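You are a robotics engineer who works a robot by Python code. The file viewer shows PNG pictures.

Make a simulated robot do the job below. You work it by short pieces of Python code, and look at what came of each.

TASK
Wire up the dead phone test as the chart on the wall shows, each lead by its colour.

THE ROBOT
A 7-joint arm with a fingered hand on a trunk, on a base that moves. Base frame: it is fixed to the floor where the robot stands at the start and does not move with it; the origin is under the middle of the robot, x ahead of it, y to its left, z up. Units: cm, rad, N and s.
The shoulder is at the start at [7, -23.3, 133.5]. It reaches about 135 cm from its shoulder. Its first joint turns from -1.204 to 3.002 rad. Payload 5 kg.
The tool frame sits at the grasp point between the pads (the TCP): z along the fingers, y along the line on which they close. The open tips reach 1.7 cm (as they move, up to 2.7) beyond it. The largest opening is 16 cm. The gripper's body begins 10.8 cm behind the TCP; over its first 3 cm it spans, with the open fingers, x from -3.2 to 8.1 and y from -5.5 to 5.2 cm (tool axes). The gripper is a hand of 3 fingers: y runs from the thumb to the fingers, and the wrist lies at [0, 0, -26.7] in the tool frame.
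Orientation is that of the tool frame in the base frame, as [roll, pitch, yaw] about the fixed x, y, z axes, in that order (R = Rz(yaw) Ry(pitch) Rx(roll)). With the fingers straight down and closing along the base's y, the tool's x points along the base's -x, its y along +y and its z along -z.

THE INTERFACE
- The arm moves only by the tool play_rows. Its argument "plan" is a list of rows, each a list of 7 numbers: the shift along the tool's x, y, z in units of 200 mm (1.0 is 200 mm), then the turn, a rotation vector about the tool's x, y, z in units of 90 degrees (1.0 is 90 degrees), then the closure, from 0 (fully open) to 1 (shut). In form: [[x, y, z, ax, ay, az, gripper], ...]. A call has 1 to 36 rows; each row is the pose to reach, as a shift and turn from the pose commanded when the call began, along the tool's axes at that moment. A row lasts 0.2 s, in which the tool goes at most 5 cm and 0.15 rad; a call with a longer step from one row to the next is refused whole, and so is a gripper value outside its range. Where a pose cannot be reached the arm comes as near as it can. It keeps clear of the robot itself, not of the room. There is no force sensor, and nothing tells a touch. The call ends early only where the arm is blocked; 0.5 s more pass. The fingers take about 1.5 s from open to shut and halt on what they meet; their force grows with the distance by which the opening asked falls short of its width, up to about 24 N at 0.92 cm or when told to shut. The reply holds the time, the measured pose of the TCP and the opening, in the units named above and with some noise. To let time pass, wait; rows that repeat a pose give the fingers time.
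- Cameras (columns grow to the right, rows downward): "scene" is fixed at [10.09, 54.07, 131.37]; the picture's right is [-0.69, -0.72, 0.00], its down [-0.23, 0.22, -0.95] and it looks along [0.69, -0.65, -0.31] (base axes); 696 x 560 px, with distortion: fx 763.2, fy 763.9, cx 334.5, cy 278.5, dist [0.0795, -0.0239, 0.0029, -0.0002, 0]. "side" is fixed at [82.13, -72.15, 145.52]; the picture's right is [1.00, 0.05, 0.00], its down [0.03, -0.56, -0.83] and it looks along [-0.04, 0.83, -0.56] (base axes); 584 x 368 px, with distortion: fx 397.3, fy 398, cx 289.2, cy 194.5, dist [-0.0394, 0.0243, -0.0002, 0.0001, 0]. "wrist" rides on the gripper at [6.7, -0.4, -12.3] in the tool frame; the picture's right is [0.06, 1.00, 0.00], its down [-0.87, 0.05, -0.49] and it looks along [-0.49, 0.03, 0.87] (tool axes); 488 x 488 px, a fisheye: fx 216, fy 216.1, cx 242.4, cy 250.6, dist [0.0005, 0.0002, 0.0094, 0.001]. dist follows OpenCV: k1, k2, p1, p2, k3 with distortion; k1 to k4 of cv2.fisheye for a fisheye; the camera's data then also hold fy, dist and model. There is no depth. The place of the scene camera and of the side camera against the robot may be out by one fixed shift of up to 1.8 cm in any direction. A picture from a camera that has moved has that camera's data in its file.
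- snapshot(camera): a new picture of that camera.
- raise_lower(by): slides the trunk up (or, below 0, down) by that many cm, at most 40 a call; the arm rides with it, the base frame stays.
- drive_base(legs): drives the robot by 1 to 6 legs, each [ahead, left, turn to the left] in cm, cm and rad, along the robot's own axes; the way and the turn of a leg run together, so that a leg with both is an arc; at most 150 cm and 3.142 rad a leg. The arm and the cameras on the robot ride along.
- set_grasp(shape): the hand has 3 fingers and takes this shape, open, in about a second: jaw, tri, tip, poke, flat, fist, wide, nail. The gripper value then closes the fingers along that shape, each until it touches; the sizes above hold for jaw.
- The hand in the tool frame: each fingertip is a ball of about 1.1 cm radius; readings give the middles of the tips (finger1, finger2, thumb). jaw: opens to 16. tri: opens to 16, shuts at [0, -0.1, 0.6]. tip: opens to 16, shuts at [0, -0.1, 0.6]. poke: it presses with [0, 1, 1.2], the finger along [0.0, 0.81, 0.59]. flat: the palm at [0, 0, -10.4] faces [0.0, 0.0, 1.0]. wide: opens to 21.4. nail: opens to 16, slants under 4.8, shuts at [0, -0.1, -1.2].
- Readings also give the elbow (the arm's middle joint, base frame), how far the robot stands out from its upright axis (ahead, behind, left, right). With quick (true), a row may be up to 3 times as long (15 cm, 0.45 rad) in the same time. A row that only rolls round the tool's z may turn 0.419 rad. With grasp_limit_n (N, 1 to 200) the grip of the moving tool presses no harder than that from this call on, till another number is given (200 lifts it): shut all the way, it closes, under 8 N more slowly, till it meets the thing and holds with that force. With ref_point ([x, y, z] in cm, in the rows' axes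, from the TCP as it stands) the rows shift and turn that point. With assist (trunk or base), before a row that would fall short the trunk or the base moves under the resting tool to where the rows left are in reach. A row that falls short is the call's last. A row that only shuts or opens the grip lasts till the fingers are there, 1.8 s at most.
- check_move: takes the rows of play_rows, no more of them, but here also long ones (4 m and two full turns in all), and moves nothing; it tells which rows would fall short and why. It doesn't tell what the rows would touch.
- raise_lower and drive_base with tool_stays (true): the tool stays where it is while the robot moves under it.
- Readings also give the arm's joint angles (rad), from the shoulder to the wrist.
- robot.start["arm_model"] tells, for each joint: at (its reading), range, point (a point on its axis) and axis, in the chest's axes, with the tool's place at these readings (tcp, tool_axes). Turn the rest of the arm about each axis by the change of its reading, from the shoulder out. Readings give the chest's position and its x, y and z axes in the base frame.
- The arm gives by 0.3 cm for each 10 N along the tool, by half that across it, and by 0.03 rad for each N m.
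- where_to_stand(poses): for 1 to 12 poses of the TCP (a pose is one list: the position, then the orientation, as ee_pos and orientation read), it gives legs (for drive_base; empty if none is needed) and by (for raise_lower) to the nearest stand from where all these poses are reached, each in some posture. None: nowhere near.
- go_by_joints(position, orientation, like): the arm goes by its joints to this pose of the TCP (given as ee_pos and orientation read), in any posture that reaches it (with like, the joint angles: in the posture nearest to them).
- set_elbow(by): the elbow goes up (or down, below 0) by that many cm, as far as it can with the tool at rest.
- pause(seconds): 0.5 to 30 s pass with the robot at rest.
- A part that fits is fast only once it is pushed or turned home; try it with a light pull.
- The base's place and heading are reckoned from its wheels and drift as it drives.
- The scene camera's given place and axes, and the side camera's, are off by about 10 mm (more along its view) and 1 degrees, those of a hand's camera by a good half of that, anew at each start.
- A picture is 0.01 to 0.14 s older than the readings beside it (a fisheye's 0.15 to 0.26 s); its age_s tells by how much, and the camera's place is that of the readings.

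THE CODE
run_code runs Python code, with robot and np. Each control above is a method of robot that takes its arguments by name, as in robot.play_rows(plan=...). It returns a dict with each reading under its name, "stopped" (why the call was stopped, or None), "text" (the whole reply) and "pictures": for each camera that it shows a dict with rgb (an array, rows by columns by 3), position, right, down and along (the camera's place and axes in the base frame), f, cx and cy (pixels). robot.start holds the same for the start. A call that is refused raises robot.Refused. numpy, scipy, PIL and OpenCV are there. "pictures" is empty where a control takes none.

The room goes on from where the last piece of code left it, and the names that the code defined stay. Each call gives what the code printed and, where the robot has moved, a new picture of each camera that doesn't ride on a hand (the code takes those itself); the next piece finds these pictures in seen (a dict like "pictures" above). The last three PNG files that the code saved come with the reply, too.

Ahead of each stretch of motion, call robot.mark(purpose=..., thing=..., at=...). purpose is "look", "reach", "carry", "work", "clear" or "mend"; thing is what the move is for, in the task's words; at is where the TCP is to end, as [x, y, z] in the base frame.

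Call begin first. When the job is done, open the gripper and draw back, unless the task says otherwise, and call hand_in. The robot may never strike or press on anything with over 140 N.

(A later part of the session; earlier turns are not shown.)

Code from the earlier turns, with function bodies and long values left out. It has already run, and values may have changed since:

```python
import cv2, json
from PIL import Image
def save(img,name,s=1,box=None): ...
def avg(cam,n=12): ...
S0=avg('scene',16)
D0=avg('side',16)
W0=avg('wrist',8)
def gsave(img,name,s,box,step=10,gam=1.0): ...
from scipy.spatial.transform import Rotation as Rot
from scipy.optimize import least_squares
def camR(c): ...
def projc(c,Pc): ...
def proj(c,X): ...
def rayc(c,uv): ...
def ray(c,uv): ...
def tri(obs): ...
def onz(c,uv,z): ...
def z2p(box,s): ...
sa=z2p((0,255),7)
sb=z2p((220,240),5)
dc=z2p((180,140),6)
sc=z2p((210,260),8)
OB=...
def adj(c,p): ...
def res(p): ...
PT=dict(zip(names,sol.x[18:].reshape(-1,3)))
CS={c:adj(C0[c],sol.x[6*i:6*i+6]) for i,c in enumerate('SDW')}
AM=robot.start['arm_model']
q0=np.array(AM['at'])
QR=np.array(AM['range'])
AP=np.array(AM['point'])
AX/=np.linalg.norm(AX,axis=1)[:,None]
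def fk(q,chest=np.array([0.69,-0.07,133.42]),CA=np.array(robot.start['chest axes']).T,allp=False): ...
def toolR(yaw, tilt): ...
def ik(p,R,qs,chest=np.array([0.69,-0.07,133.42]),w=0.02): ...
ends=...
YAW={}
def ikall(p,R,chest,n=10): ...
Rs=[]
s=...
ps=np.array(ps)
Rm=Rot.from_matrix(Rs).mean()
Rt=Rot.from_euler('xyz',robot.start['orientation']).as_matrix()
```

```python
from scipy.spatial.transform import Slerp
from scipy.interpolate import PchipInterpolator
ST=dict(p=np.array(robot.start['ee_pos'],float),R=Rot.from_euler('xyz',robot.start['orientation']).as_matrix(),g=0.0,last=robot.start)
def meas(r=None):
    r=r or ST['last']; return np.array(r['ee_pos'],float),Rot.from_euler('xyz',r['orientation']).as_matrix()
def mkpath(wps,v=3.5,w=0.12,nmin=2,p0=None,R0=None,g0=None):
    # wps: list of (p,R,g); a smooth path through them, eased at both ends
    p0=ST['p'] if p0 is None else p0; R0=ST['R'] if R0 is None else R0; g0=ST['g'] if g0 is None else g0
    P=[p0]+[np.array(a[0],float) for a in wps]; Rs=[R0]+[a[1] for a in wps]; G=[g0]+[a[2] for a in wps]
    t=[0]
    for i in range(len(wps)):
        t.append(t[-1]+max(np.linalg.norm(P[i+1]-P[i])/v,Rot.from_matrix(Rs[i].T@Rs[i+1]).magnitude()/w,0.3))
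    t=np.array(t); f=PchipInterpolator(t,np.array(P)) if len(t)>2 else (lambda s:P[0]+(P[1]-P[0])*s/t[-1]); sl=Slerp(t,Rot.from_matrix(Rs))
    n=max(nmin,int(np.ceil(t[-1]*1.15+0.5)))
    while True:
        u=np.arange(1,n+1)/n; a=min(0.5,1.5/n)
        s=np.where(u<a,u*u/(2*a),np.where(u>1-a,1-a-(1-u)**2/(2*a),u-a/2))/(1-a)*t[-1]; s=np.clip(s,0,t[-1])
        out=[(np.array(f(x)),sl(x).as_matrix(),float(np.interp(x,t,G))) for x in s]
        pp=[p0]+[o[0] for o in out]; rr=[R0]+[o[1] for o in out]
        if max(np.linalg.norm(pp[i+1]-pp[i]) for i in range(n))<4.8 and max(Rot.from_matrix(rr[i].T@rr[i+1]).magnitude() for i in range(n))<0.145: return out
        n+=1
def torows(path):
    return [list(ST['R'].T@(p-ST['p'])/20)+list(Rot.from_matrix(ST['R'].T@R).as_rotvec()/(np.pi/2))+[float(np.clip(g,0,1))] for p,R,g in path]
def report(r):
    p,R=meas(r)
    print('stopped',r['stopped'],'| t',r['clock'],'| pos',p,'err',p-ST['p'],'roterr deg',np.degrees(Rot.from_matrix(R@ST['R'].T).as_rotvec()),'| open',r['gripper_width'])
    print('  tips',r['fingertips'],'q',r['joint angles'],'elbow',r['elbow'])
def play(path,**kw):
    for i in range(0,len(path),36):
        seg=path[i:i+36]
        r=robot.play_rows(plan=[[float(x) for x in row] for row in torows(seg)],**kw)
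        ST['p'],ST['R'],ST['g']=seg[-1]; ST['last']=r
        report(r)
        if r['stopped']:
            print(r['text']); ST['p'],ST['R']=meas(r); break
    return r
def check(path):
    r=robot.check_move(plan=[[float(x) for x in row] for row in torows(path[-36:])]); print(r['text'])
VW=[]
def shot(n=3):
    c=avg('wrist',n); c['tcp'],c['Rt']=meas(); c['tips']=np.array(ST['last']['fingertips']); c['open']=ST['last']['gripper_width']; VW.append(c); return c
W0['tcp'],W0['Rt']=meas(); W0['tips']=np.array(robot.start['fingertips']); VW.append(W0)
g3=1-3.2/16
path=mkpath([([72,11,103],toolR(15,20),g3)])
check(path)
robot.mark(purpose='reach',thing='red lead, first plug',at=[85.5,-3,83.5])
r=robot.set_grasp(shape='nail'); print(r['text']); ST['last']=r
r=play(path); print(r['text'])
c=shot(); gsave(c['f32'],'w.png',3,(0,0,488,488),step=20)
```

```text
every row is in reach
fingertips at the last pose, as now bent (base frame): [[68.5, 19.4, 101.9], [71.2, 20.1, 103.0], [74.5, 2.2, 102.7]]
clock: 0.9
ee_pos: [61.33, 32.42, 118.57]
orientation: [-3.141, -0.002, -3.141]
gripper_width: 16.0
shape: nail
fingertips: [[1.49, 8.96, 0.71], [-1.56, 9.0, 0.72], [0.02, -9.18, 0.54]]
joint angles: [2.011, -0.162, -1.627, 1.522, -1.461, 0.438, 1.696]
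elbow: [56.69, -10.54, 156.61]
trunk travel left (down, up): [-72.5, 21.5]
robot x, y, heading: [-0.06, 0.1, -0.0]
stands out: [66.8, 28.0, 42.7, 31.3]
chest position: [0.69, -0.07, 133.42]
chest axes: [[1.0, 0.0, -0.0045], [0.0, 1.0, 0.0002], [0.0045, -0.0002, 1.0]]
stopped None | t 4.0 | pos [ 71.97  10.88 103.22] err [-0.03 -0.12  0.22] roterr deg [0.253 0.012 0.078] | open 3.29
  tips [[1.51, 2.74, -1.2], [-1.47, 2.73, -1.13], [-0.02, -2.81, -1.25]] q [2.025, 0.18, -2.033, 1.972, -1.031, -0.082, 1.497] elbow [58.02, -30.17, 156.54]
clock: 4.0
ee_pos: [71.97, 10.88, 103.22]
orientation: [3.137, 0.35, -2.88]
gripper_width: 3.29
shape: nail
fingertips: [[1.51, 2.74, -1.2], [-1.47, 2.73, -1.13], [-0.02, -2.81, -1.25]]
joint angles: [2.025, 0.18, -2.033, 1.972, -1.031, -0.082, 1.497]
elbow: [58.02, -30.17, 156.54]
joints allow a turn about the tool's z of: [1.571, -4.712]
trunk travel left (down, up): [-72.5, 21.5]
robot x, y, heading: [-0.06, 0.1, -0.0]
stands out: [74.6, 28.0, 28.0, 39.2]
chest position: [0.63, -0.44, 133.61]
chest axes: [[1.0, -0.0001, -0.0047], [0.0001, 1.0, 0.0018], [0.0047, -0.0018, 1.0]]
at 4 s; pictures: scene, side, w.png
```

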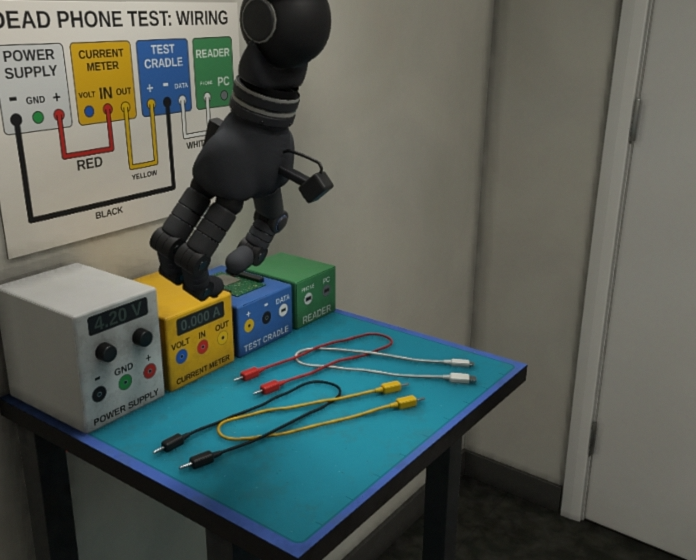

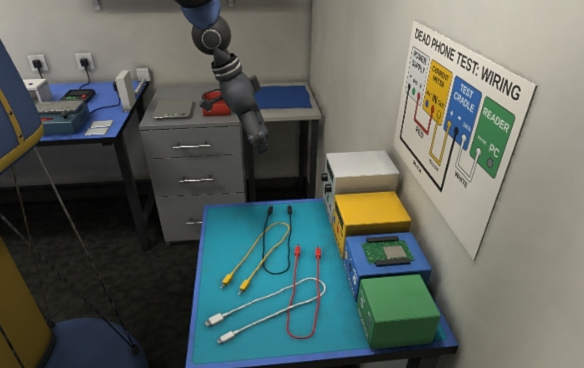

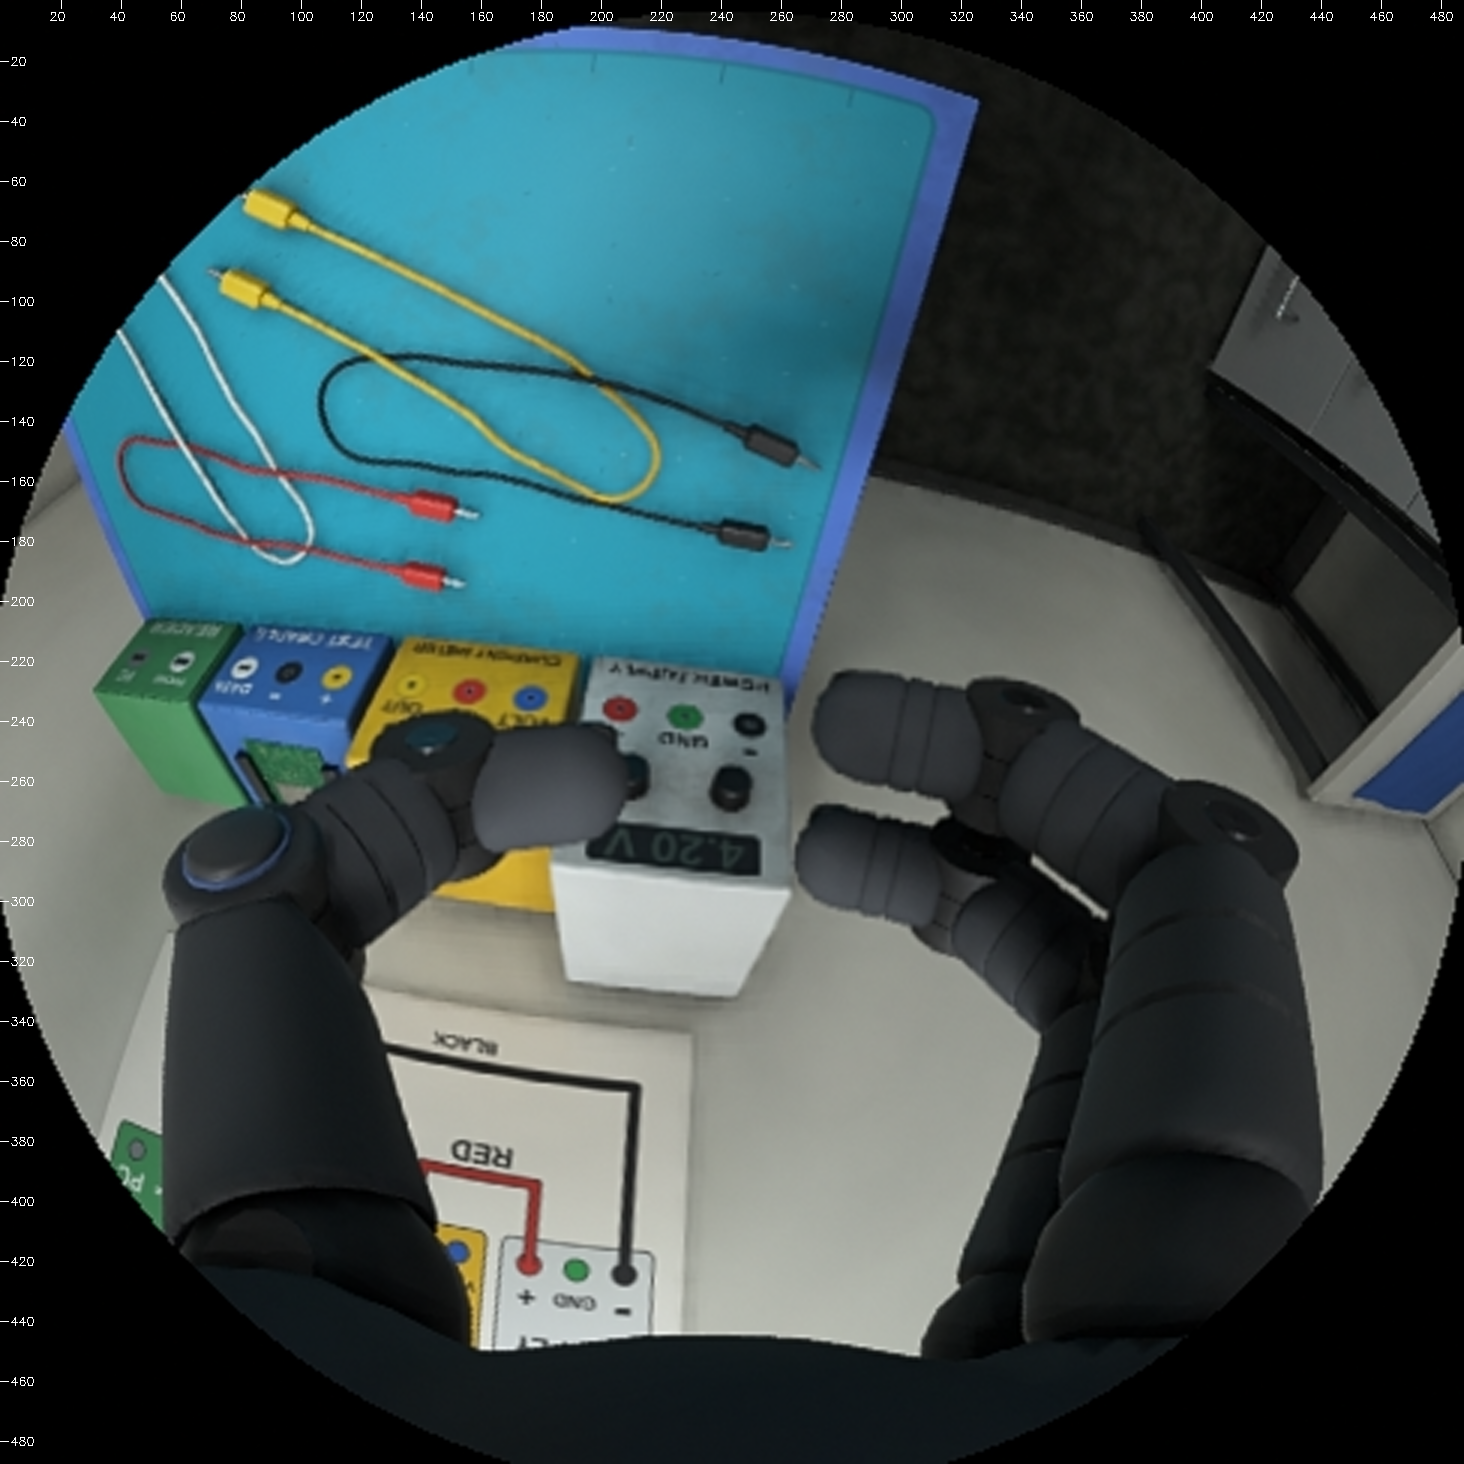

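```python
S1=avg('scene',8); D1=avg('side',8); W1=VW[-1]
gsave(S1['f32'],'a.png',7,(140,110,345,315),step=10,gam=0.5)
gsave(W1['f32'],'b.png',7,(130,200,350,330),step=10,gam=0.6)
gsave(W1['f32'],'c.png',7,(60,55,290,245),step=10,gam=0.8)
```

```text
at 4 s; pictures: a.png, b.png, c.png
```

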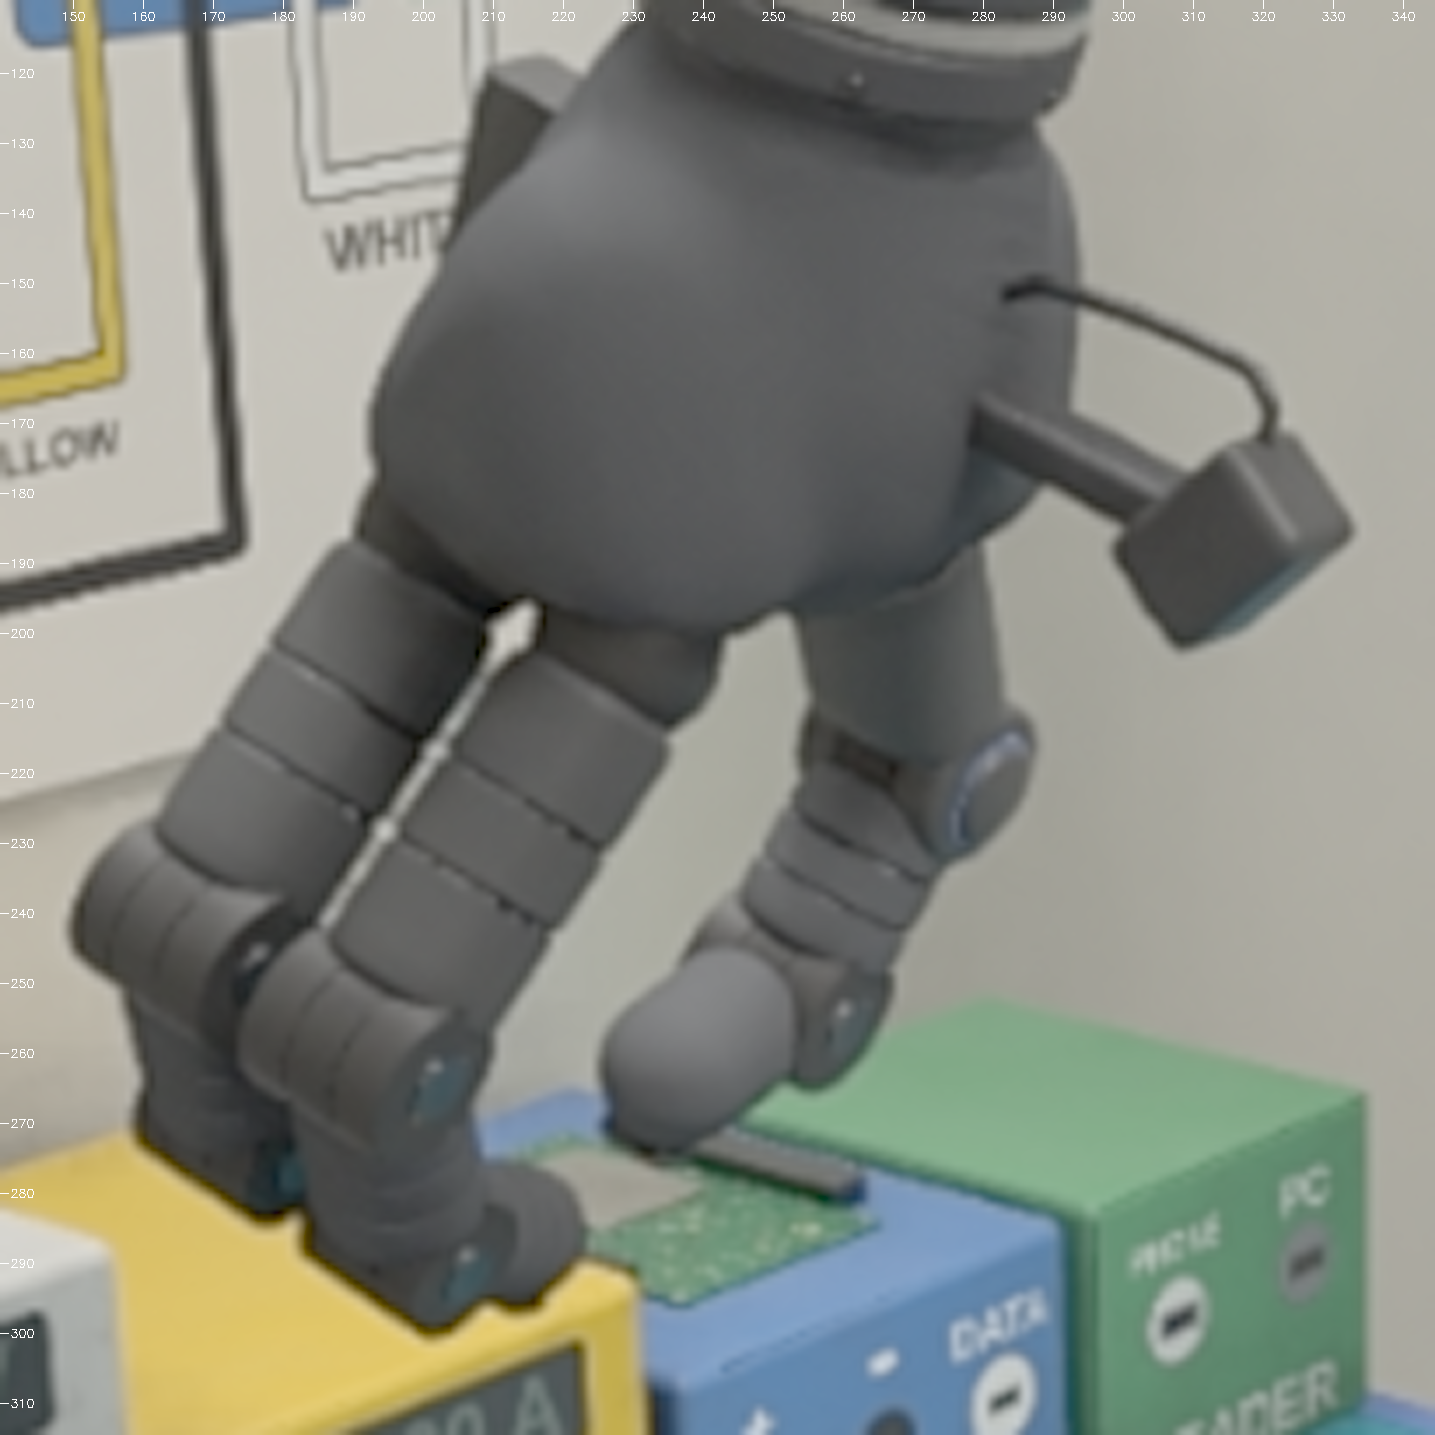

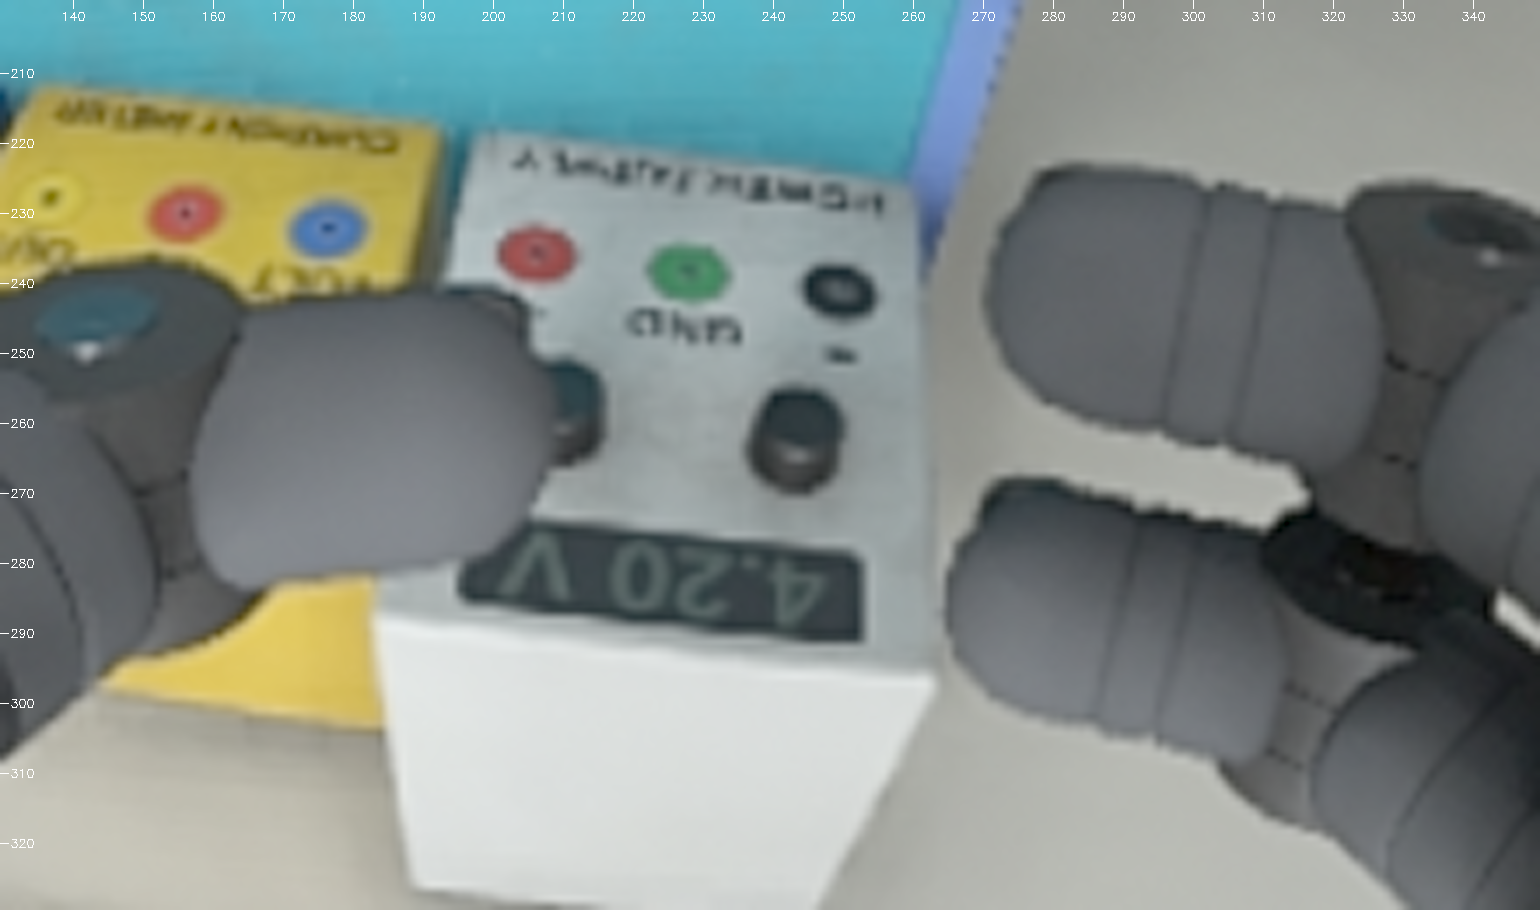

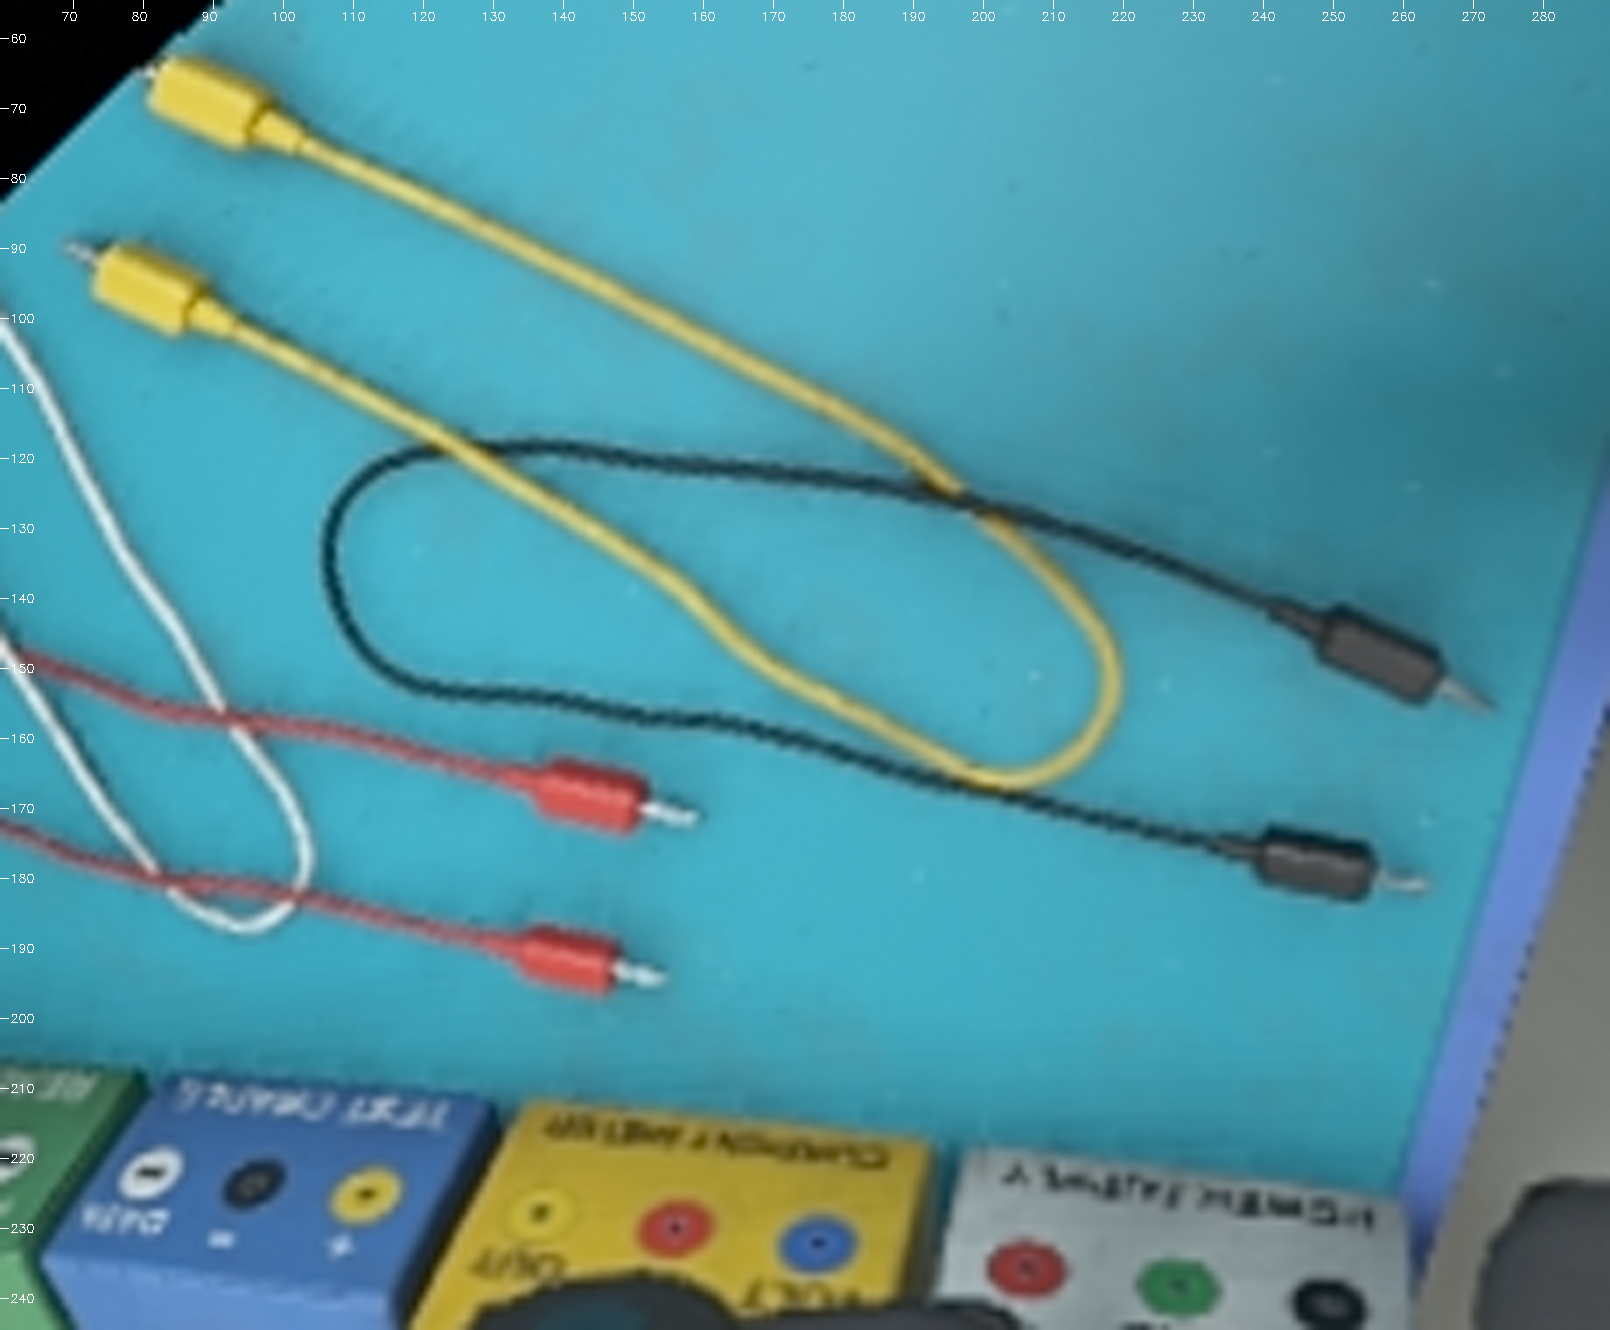

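```python
w1c=z2p((60,55),7); w1b=z2p((130,200),7); w1=z2p((0,0),3)
# rename views: S, D, 0, 1...
for k,o in OB.items():
    if 'W' in o: o[0]=o.pop('W')
def add(v,d):
    for k,uv in d.items(): OB.setdefault(k,{})[v]=np.array(uv,float)
add(1,{'ps-':w1b(840,290),'psG':w1b(689,272),'ps+':w1b(537,254),'cmV':w1b(328,229),'cmI':w1b(186,213),'cmO':w1c(541,1212),'cr+':w1c(366,1195),'cr-':w1c(254,1183),'crD':w1c(151,1173),
 'rdP':w1(181,662),'rdC':w1(138,657),'tNL':w1(979,99),'psTFL':w1b(937,680),'psTFR':w1b(372,615),'psTBR':w1(567,980),'psTBL':w1(737,997),'psBFL':w1b(912,183),'rdTFR':w1(93,689),'crTFR':w1c(42,1258),'crTFL':w1c(392,1290),
 'k1':w1c(1314,863),'k2':w1c(1379,655),'r1':w1c(568,960),'r2':w1c(591,797),'y1':w1c(146,290),'y2':w1c(205,103),
 'k1t':w1c(1431,885),'k2t':w1c(1495,708),'r1t':w1c(664,978),'r2t':w1c(697,819),'y1t':w1c(63,245),'knL':w1b(799,420)})
add('S',{'cmO':sa(1559,578),'crD':sc(587,400),'k1t':ends['k1'][0],'k2t':ends['k2'][0],'r1t':ends['r1'][0],'r2t':ends['r2'][0],'y1t':ends['y1'][0],'knL':sa(768,692),'knR':sa(1022,590)})
add('D',{'crD':dc(1048,848),'y1t':dc(350,928),'knL':dc(851,224),'knR':dc(874,287)})
NOM_P=np.array([6.7,-0.4,-12.3])
def wcam(c,h):
    # wrist camera with hand-eye correction h (shift in tool axes, turn in tool axes)
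    Rt=c['Rt']; q=dict(c); R=Rt@Rot.from_rotvec(h[3:6]).as_matrix()@Rt.T@camR(c)
    q['position']=np.array(c['position'])+Rt@h[:3]; q['right'],q['down'],q['along']=R.T; return q
GROUPS=[['psTFL','psTFR','psTBR','psTBL'],['rdTFL','rdTFR','rdTBR','rdTBL'],['k1','k2','r1','r2','y1','y2','k1t','k2t','r1t','r2t','y1t'],['tNL','tNR','psBFL','rdBFR'],['ps-','psG','ps+'],['cmV','cmI','cmO'],['cr+','cr-','crD']]
CORN=lambda k: k.startswith('t') or k[2:3] in 'TB' and len(k)==5
EXTRA=[]
def bundle(verbose=True):
    global PT,CS,HE,BA
    names=[k for k,o in OB.items() if len(o)>1]
    views=sorted({v for o in OB.values() for v in o if not isinstance(v,str)})
    base={'S':S0,'D':D0}; base.update({v:VW[v] for v in views})
    X0=np.array([PT[k] if k in PT else tri([(CS.get(c,base[c]),uv) for c,uv in OB[k].items()])[0] for k in names])
    nv=len(views); idx={k:i for i,k in enumerate(names)}
    per={c:[k for k in names if c in OB[k]] for c in base}
    UV={c:np.array([OB[k][c] for k in per[c]]) for c in base}; SG={c:np.array([0.8 if CORN(k) else (0.6 if k in('k1','k2','r1','r2','y1','y2','wA','wC') or k.endswith('t') else 0.3) for k in per[c]])[:,None]*(1.5 if c in('D',0) else 1) for c in base}
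    def cams(p):
        cs={'S':adj(S0,p[:6]),'D':adj(D0,p[6:12])}
        for i,v in enumerate(views): cs[v]=adj(wcam(VW[v],p[12:18]),p[18+6*i:24+6*i])
        return cs
    def res(p):
        cs=cams(p); X=p[18+6*nv:].reshape(-1,3); r=[]
        for c in base: r.append(((proj(cs[c],X[[idx[k] for k in per[c]]])-UV[c])/SG[c]).ravel())
        for i,(a,b) in enumerate([(1.3,.015),(1.3,.015),(.4,.008)]+[(.03,.0012)]*nv):
            r+=[p[6*i:6*i+3]/a,p[6*i+3:6*i+6]/b]
        for g in GROUPS:
            z=np.array([X[idx[k],2] for k in g if k in idx]); r.append((z-z.mean())/(0.04 if len(g)==3 else 0.1))
        for f in EXTRA: r.append(f(cs,p[12:18],{k:X[idx[k]] for k in names}))
        return np.concatenate(r)
    s=least_squares(res,np.r_[np.zeros(18+6*nv),X0.ravel()],loss='soft_l1',f_scale=2.0); BA=s
    PT.update(dict(zip(names,s.x[18+6*nv:].reshape(-1,3)))); CS=cams(s.x); HE=s.x[12:18]
    cov=np.linalg.inv(s.jac.T@s.jac); sd=np.sqrt(np.diag(cov))
    if verbose:
        print('cost',s.cost,'n',len(s.fun)); print(s.x[:18+6*nv].reshape(-1,6)*[1,1,1,57.3,57.3,57.3]); print('HE sd',sd[12:18]*[1,1,1,57.3,57.3,57.3])
        for k in names: print(k,PT[k],sd[18+6*nv+3*idx[k]:][:3].round(2),'maxres',max((round(float(np.abs(proj(CS[c],PT[k])[0]-uv).max()),1),str(c)) for c,uv in OB[k].items()))
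bundle()
```

```text
cost 20.15490922741513 n 318
[[ 0.725 -1.277 -0.698  0.917  1.44  -0.43 ]
 [-0.127 -0.807  0.98  -0.122  0.101 -0.192]
 [ 0.081  0.023  0.242  0.283 -0.054  0.426]
 [-0.003 -0.002  0.002 -0.017  0.012 -0.009]
 [ 0.003  0.003 -0.002  0.013 -0.01   0.004]]
HE sd [0.341 0.348 0.333 0.168 0.22  0.24 ]
tNL [54.317 15.06  82.655] [0.39 0.37 0.43] maxres (0.6, 'D')
tNR [ 61.749 -34.311  82.65 ] [0.46 0.62 0.44] maxres (0.4, '0')
psTFL [87.342 18.866 97.379] [0.31 0.37 0.38] maxres (0.7, '0')
psTFR [89.098  7.393 97.357] [0.33 0.36 0.38] maxres (0.9, 'D')
psTBR [104.686   9.793  97.409] [0.37 0.38 0.39] maxres (0.4, 'D')
psTBL [102.91   21.272  97.407] [0.39 0.41 0.39] maxres (0.5, 'D')
psBFL [87.406 18.854 82.649] [0.36 0.37 0.44] maxres (0.4, '1')
cmTFL [89.34   6.317 92.951] [0.38 0.39 0.41] maxres (1.4, '0')
cmTFR [91.135 -5.211 92.859] [0.39 0.41 0.41] maxres (0.5, 'D')
cmTBR [105.579  -2.941  92.897] [0.41 0.41 0.42] maxres (0.1, 'D')
rdTFL [ 93.062 -18.761  90.392] [0.4  0.43 0.41] maxres (0.2, 'D')
rdTFR [ 94.619 -28.578  90.373] [0.42 0.46 0.41] maxres (0.2, '1')
rdTBR [106.177 -26.727  90.383] [0.44 0.45 0.41] maxres (0.3, 'D')
rdTBL [104.68  -16.966  90.376] [0.42 0.43 0.41] maxres (0.8, 'D')
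rdBFR [ 94.56  -28.503  82.679] [0.44 0.47 0.44] maxres (0.8, 'D')
crTFL [90.996 -6.083 90.356] [0.39 0.4  0.42] maxres (1.2, 'D')
crTFR [ 92.9   -17.625  90.422] [0.4  0.43 0.42] maxres (0.3, '1')
ps- [87.463 16.779 87.064] [0.3  0.36 0.41] maxres (0.2, '0')
psG [88.039 13.102 87.064] [0.3  0.36 0.41] maxres (0.2, 'D')
ps+ [88.578  9.44  87.069] [0.31 0.36 0.41] maxres (0.2, 'D')
cmV [89.388  4.308 87.043] [0.32 0.36 0.41] maxres (0.8, 'D')
cmI [90.037  0.583 86.999] [0.33 0.36 0.41] maxres (0.6, 'D')
cr+ [91.426 -8.299 86.962] [0.34 0.38 0.41] maxres (0.1, 'S')
cr- [ 91.993 -11.967  86.964] [0.35 0.39 0.41] maxres (0.1, 'S')
rdP [ 93.479 -21.597  86.951] [0.38 0.42 0.41] maxres (0.3, 'D')
rdC [ 94.111 -26.098  86.982] [0.39 0.43 0.41] maxres (0.3, '1')
k1 [78.031 13.176 83.209] [0.33 0.36 0.43] maxres (0.2, 'D')
k2 [72.882 12.807 83.217] [0.33 0.36 0.43] maxres (0.5, '0')
r1 [85.428 -3.634 83.245] [0.35 0.38 0.43] maxres (0.1, 'S')
r2 [80.609 -3.154 83.23 ] [0.35 0.38 0.43] maxres (0.2, '1')
y1 [ 69.707 -14.614  83.271] [0.37 0.42 0.43] maxres (0.8, 'D')
y2 [ 65.727 -13.114  83.264] [0.37 0.41 0.43] maxres (0.6, 'D')
wA [ 65.294 -23.406  83.179] [0.41 0.47 0.44] maxres (0.2, 'D')
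wC [ 68.077 -27.301  83.121] [0.41 0.48 0.44] maxres (0.4, 'D')
cmO [90.523 -3.051 87.027] [0.34 0.37 0.41] maxres (0.1, 'S')
crD [ 92.59  -15.709  86.937] [0.37 0.4  0.41] maxres (0.6, 'D')
k1t [77.713 15.799 83.213] [0.33 0.36 0.43] maxres (0.1, 'S')
k2t [73.169 15.424 83.253] [0.33 0.36 0.43] maxres (0.1, 'S')
r1t [85.452 -1.002 83.222] [0.36 0.38 0.43] maxres (0.3, 'S')
r2t [80.691 -0.489 83.23 ] [0.35 0.37 0.43] maxres (0.1, 'S')
y1t [ 68.731 -17.036  83.215] [0.37 0.43 0.43] maxres (0.3, '1')
knL [86.464 15.503 92.148] [0.3  0.36 0.39] maxres (0.4, 'D')
knR [87.161 10.411 92.144] [0.32 0.36 0.4 ] maxres (0.2, 'D')
at 4 s; pictures: none, as the robot has not moved
```

```python
def toolcam(c,h=None):
    q=wcam(c,HE if h is None else h); R=c['Rt'].T@camR(q); q=dict(q); q['position']=c['Rt'].T@(q['position']-c['tcp']); q['right'],q['down'],q['along']=R.T; return q
def onx(c,uv,x):
    d=ray(c,uv); return c['position']+d*(x-c['position'][0])/d[0]
t0=toolcam(W0); t1=toolcam(W1); print(t0['position'],t1['position'])
w0=z2p((0,0),2)
for nm,c,uv,xs in [('open thumb PIP',t0,w0(160,562),(1.4,1.7)),('open thumb DIP',t0,w0(192,487),(1.2,1.4)),('open f1 PIP',t0,w0(822,552),(2.8,3.0)),('open f1 DIP',t0,w0(775,474),(2.6,2.8)),
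   ('nail thumb PIP',t1,w1(230,840),(1.4,1.7)),('nail thumb DIP',t1,w1b(100,320),(1.2,1.4)),('nail f1 PIP',t1,w1(1238,820),(2.8,3.0)),('nail f1 DIP',t1,w1b(1480,232),(2.6,2.8))]:
    print(nm,[onx(c,uv,x) for x in xs])
def drawball(im,c,P,r,box,s,col=(255,0,0)):
    d=P-c['position']; L=np.linalg.norm(d); d=d/L; u=np.cross(d,[0.3,0.5,0.8]); u/=np.linalg.norm(u); v=np.cross(d,u); a=np.arcsin(r/L)
    t=np.linspace(0,2*np.pi,60); pts=c['position']+np.cos(a)*d+np.sin(a)*(np.outer(np.cos(t),u)+np.outer(np.sin(t),v))
    uv=(proj(c,pts)-box[:2]+0.5)*s; cv2.polylines(im,[np.round(uv).astype(np.int32)],False,col,1)
def crop(img,s,box,gam=0.7):
    im=cv2.resize(img[box[1]:box[3],box[0]:box[2]].astype(np.float32),None,fx=s,fy=s,interpolation=cv2.INTER_CUBIC)
    return (np.clip(im/255,0,1)**gam*255).astype(np.uint8).copy()
box=np.array((130,200,350,330)); im=crop(W1['f32'],7,box)
for P,r in zip(W1['tips'],(1.1,1.1,1.2)): drawball(im,t1,P,r,box,7)
Image.fromarray(im).save('a.png')
box=np.array((40,200,450,330)); im=crop(W0['f32'],4,box)
for P,r in zip(W0['tips'],(1.1,1.1,1.2)): drawball(im,t0,P,r,box,4)
Image.fromarray(im).save('b.png')
```

```text
[  6.776  -0.321 -12.124] [  6.718  -0.314 -12.135]
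open thumb PIP [array([ 1.4  , -7.371, -6.084]), array([ 1.7  , -6.978, -6.421])]
open thumb DIP [array([ 1.2  , -9.066, -2.244]), array([ 1.4  , -8.752, -2.599])]
open f1 PIP [array([ 2.8  ,  6.801, -6.516]), array([ 3.   ,  6.443, -6.798])]
open f1 DIP [array([ 2.6  ,  8.484, -2.231]), array([ 2.8  ,  8.062, -2.705])]
nail thumb PIP [array([ 1.4  , -7.568, -6.119]), array([ 1.7  , -7.159, -6.458])]
nail thumb DIP [array([ 1.2  , -5.568, -2.308]), array([ 1.4  , -5.378, -2.664])]
nail f1 PIP [array([ 2.8  ,  6.984, -6.364]), array([ 3.   ,  6.612, -6.659])]
nail f1 DIP [array([ 2.6  ,  5.084, -2.373]), array([ 2.8  ,  4.822, -2.847])]
at 4 s; pictures: a.png, b.png
```

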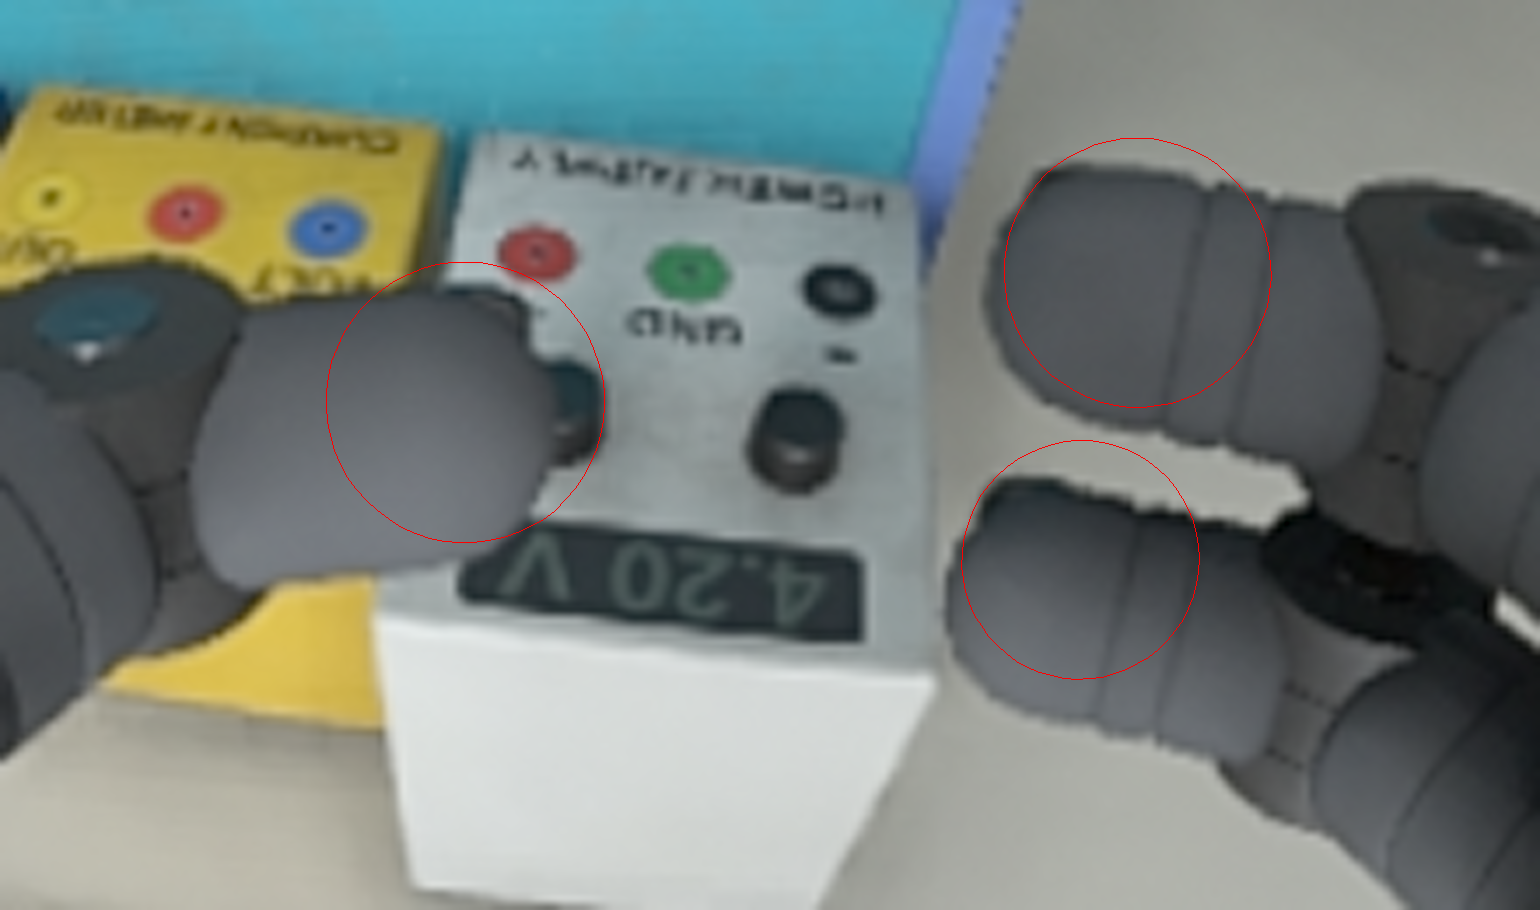

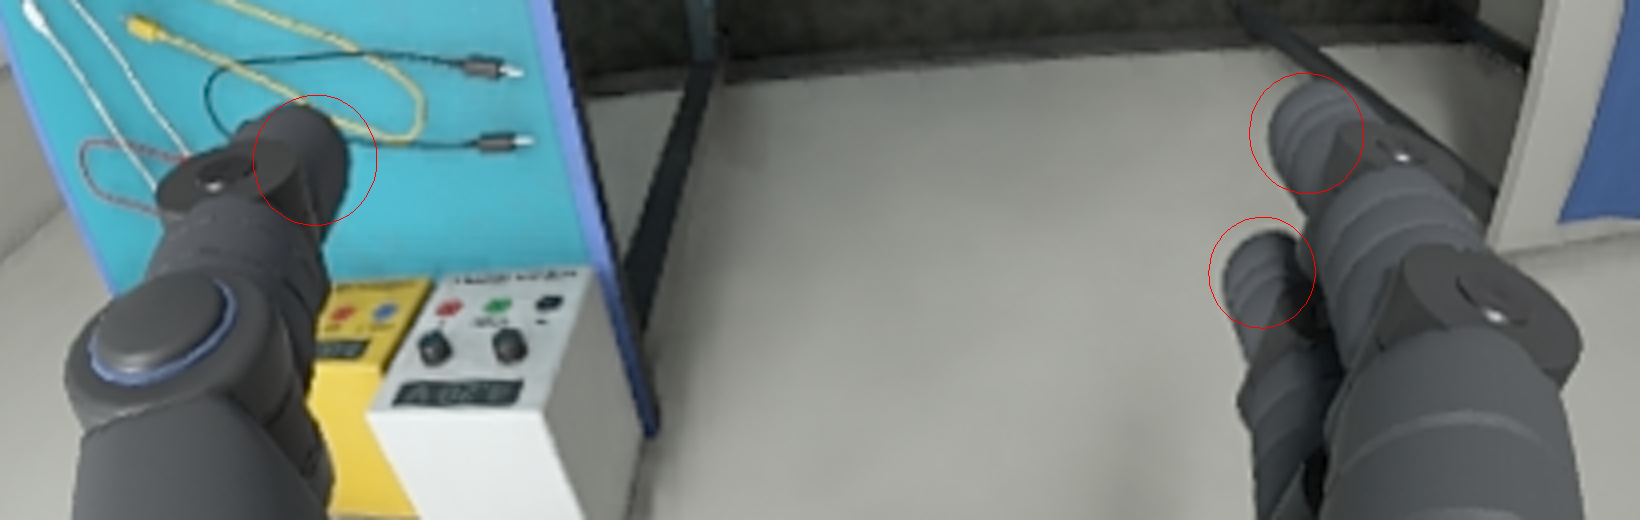

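```python
TIPOBS=[(1,0,w1b(1118,293)),(1,1,w1b(1066,595)),(1,2,w1b(414,431)),(0,0,z2p((40,200),4)(1322,140)),(0,1,z2p((40,200),4)(1274,283)),(0,2,z2p((40,200),4)(290,168))]
def tipres(cs,h,X):
    r=[]
    for v,i,uv in TIPOBS:
        c=toolcam(VW[v],h); r+=list((proj(c,VW[v]['tips'][i])[0]-uv)/1.2)
    return np.array(r)
EXTRA[:]=[tipres]
bundle(False); print(HE*[1,1,1,57.3,57.3,57.3],BA.cost,tipres(CS,HE,None)*1.2)
for k in ['r1','r1t','r2','cmI','ps+','psBFL','tNL']: print(k,PT[k])
def ik7(p,R,q7,ch):
    def r(q6):
        pp,RR=fk(np.r_[q6,q7],ch); return np.r_[(pp-p),30*Rot.from_matrix(RR@R.T).as_rotvec()]
    s=least_squares(r,np.array([1.8,.3,-2.1,1.6,-1.1,.2]),bounds=(QR[:6,0],QR[:6,1])); return s.x,np.linalg.norm(s.fun)
for k in ['y1','y2','wA','wC']:
    for dx in (0,-20):
        ch=np.array([0.69+dx,-0.07,133.42]); ok=[]
        for q7 in (2.2,2.4,2.6,2.8,2.95,-2.95,-2.8,-2.6):
            q,e=ik7(PT[k],toolR(YAW[k]+16,0),q7,ch)
            if e<0.05: ok.append((q7,q.round(2).tolist()))
        print(k,dx); [print('    ',o) for o in ok]
```

```text
[-0.038  0.266  0.941  0.342 -0.219  0.376] 25.6097485044103 [ 1.422 -0.014  0.275 -0.465  0.838 -0.499 -1.504  0.322 -1.536  0.604 -1.175  0.094]
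r1 [85.689 -3.278 82.802]
r1t [85.715 -0.657 82.778]
r2 [80.881 -2.797 82.786]
cmI [90.269  0.929 86.554]
ps+ [88.806  9.754 86.62 ]
psBFL [87.654 19.125 82.198]
tNL [54.681 15.329 82.183]
y1 0
     (2.95, [1.72, 0.54, -2.12, 1.87, -1.09, -0.02])
y1 -20
     (2.6, [1.63, 0.37, -2.04, 1.3, -1.15, 0.17])
     (2.8, [1.81, 0.26, -2.43, 1.36, -0.82, 0.38])
y2 0
y2 -20
     (2.6, [1.49, 0.45, -1.75, 1.38, -1.35, -0.03])
     (2.8, [1.77, 0.33, -2.28, 1.46, -0.95, 0.25])
     (2.95, [1.88, 0.22, -2.54, 1.49, -0.69, 0.37])
wA 0
     (-2.95, [1.35, 0.8, -1.59, 1.96, -1.46, -0.21])
     (-2.8, [1.93, 0.58, -2.46, 2.01, -0.83, 0.0])
wA -20
     (-2.95, [1.89, 0.37, -2.54, 1.52, -0.73, 0.33])
wC 0
     (-2.95, [1.68, 0.78, -2.07, 1.92, -1.15, -0.06])
wC -20
     (2.95, [1.47, 0.6, -1.71, 1.32, -1.36, -0.04])
at 4 s; pictures: none, as the robot has not moved
```

```python
G=lambda w:1-w/16
robot.mark(purpose='reach',thing='red lead, first plug',at=[81,-4,84])
r=robot.set_grasp(shape='tip'); ST['last']=r; ST['g']=0.0; print(r['fingertips'],r['gripper_width'])
path=mkpath([([77.5,2,96],toolR(62,8),G(2.5))])
r=play(path)
W2=shot(); gsave(W2['f32'],'w.png',3,(0,0,488,488),step=20,gam=0.8)
```

```text
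[[1.51, 8.77, 0.78], [-1.52, 8.69, 0.68], [-0.02, -8.97, 0.62]] 15.7
stopped None | t 7.2 | pos [77.28  2.   96.  ] err [-0.22  0.    0.  ] roterr deg [ 0.288 -0.114  0.262] | open 3.85
  tips [[1.45, 2.57, 0.6], [-1.54, 2.58, 0.5], [0.02, -3.6, 0.51]] q [1.977, 0.283, -2.208, 1.782, -0.855, 0.22, 0.403] elbow [58.28, -36.16, 153.11]
at 7 s; pictures: scene, side, w.png
```

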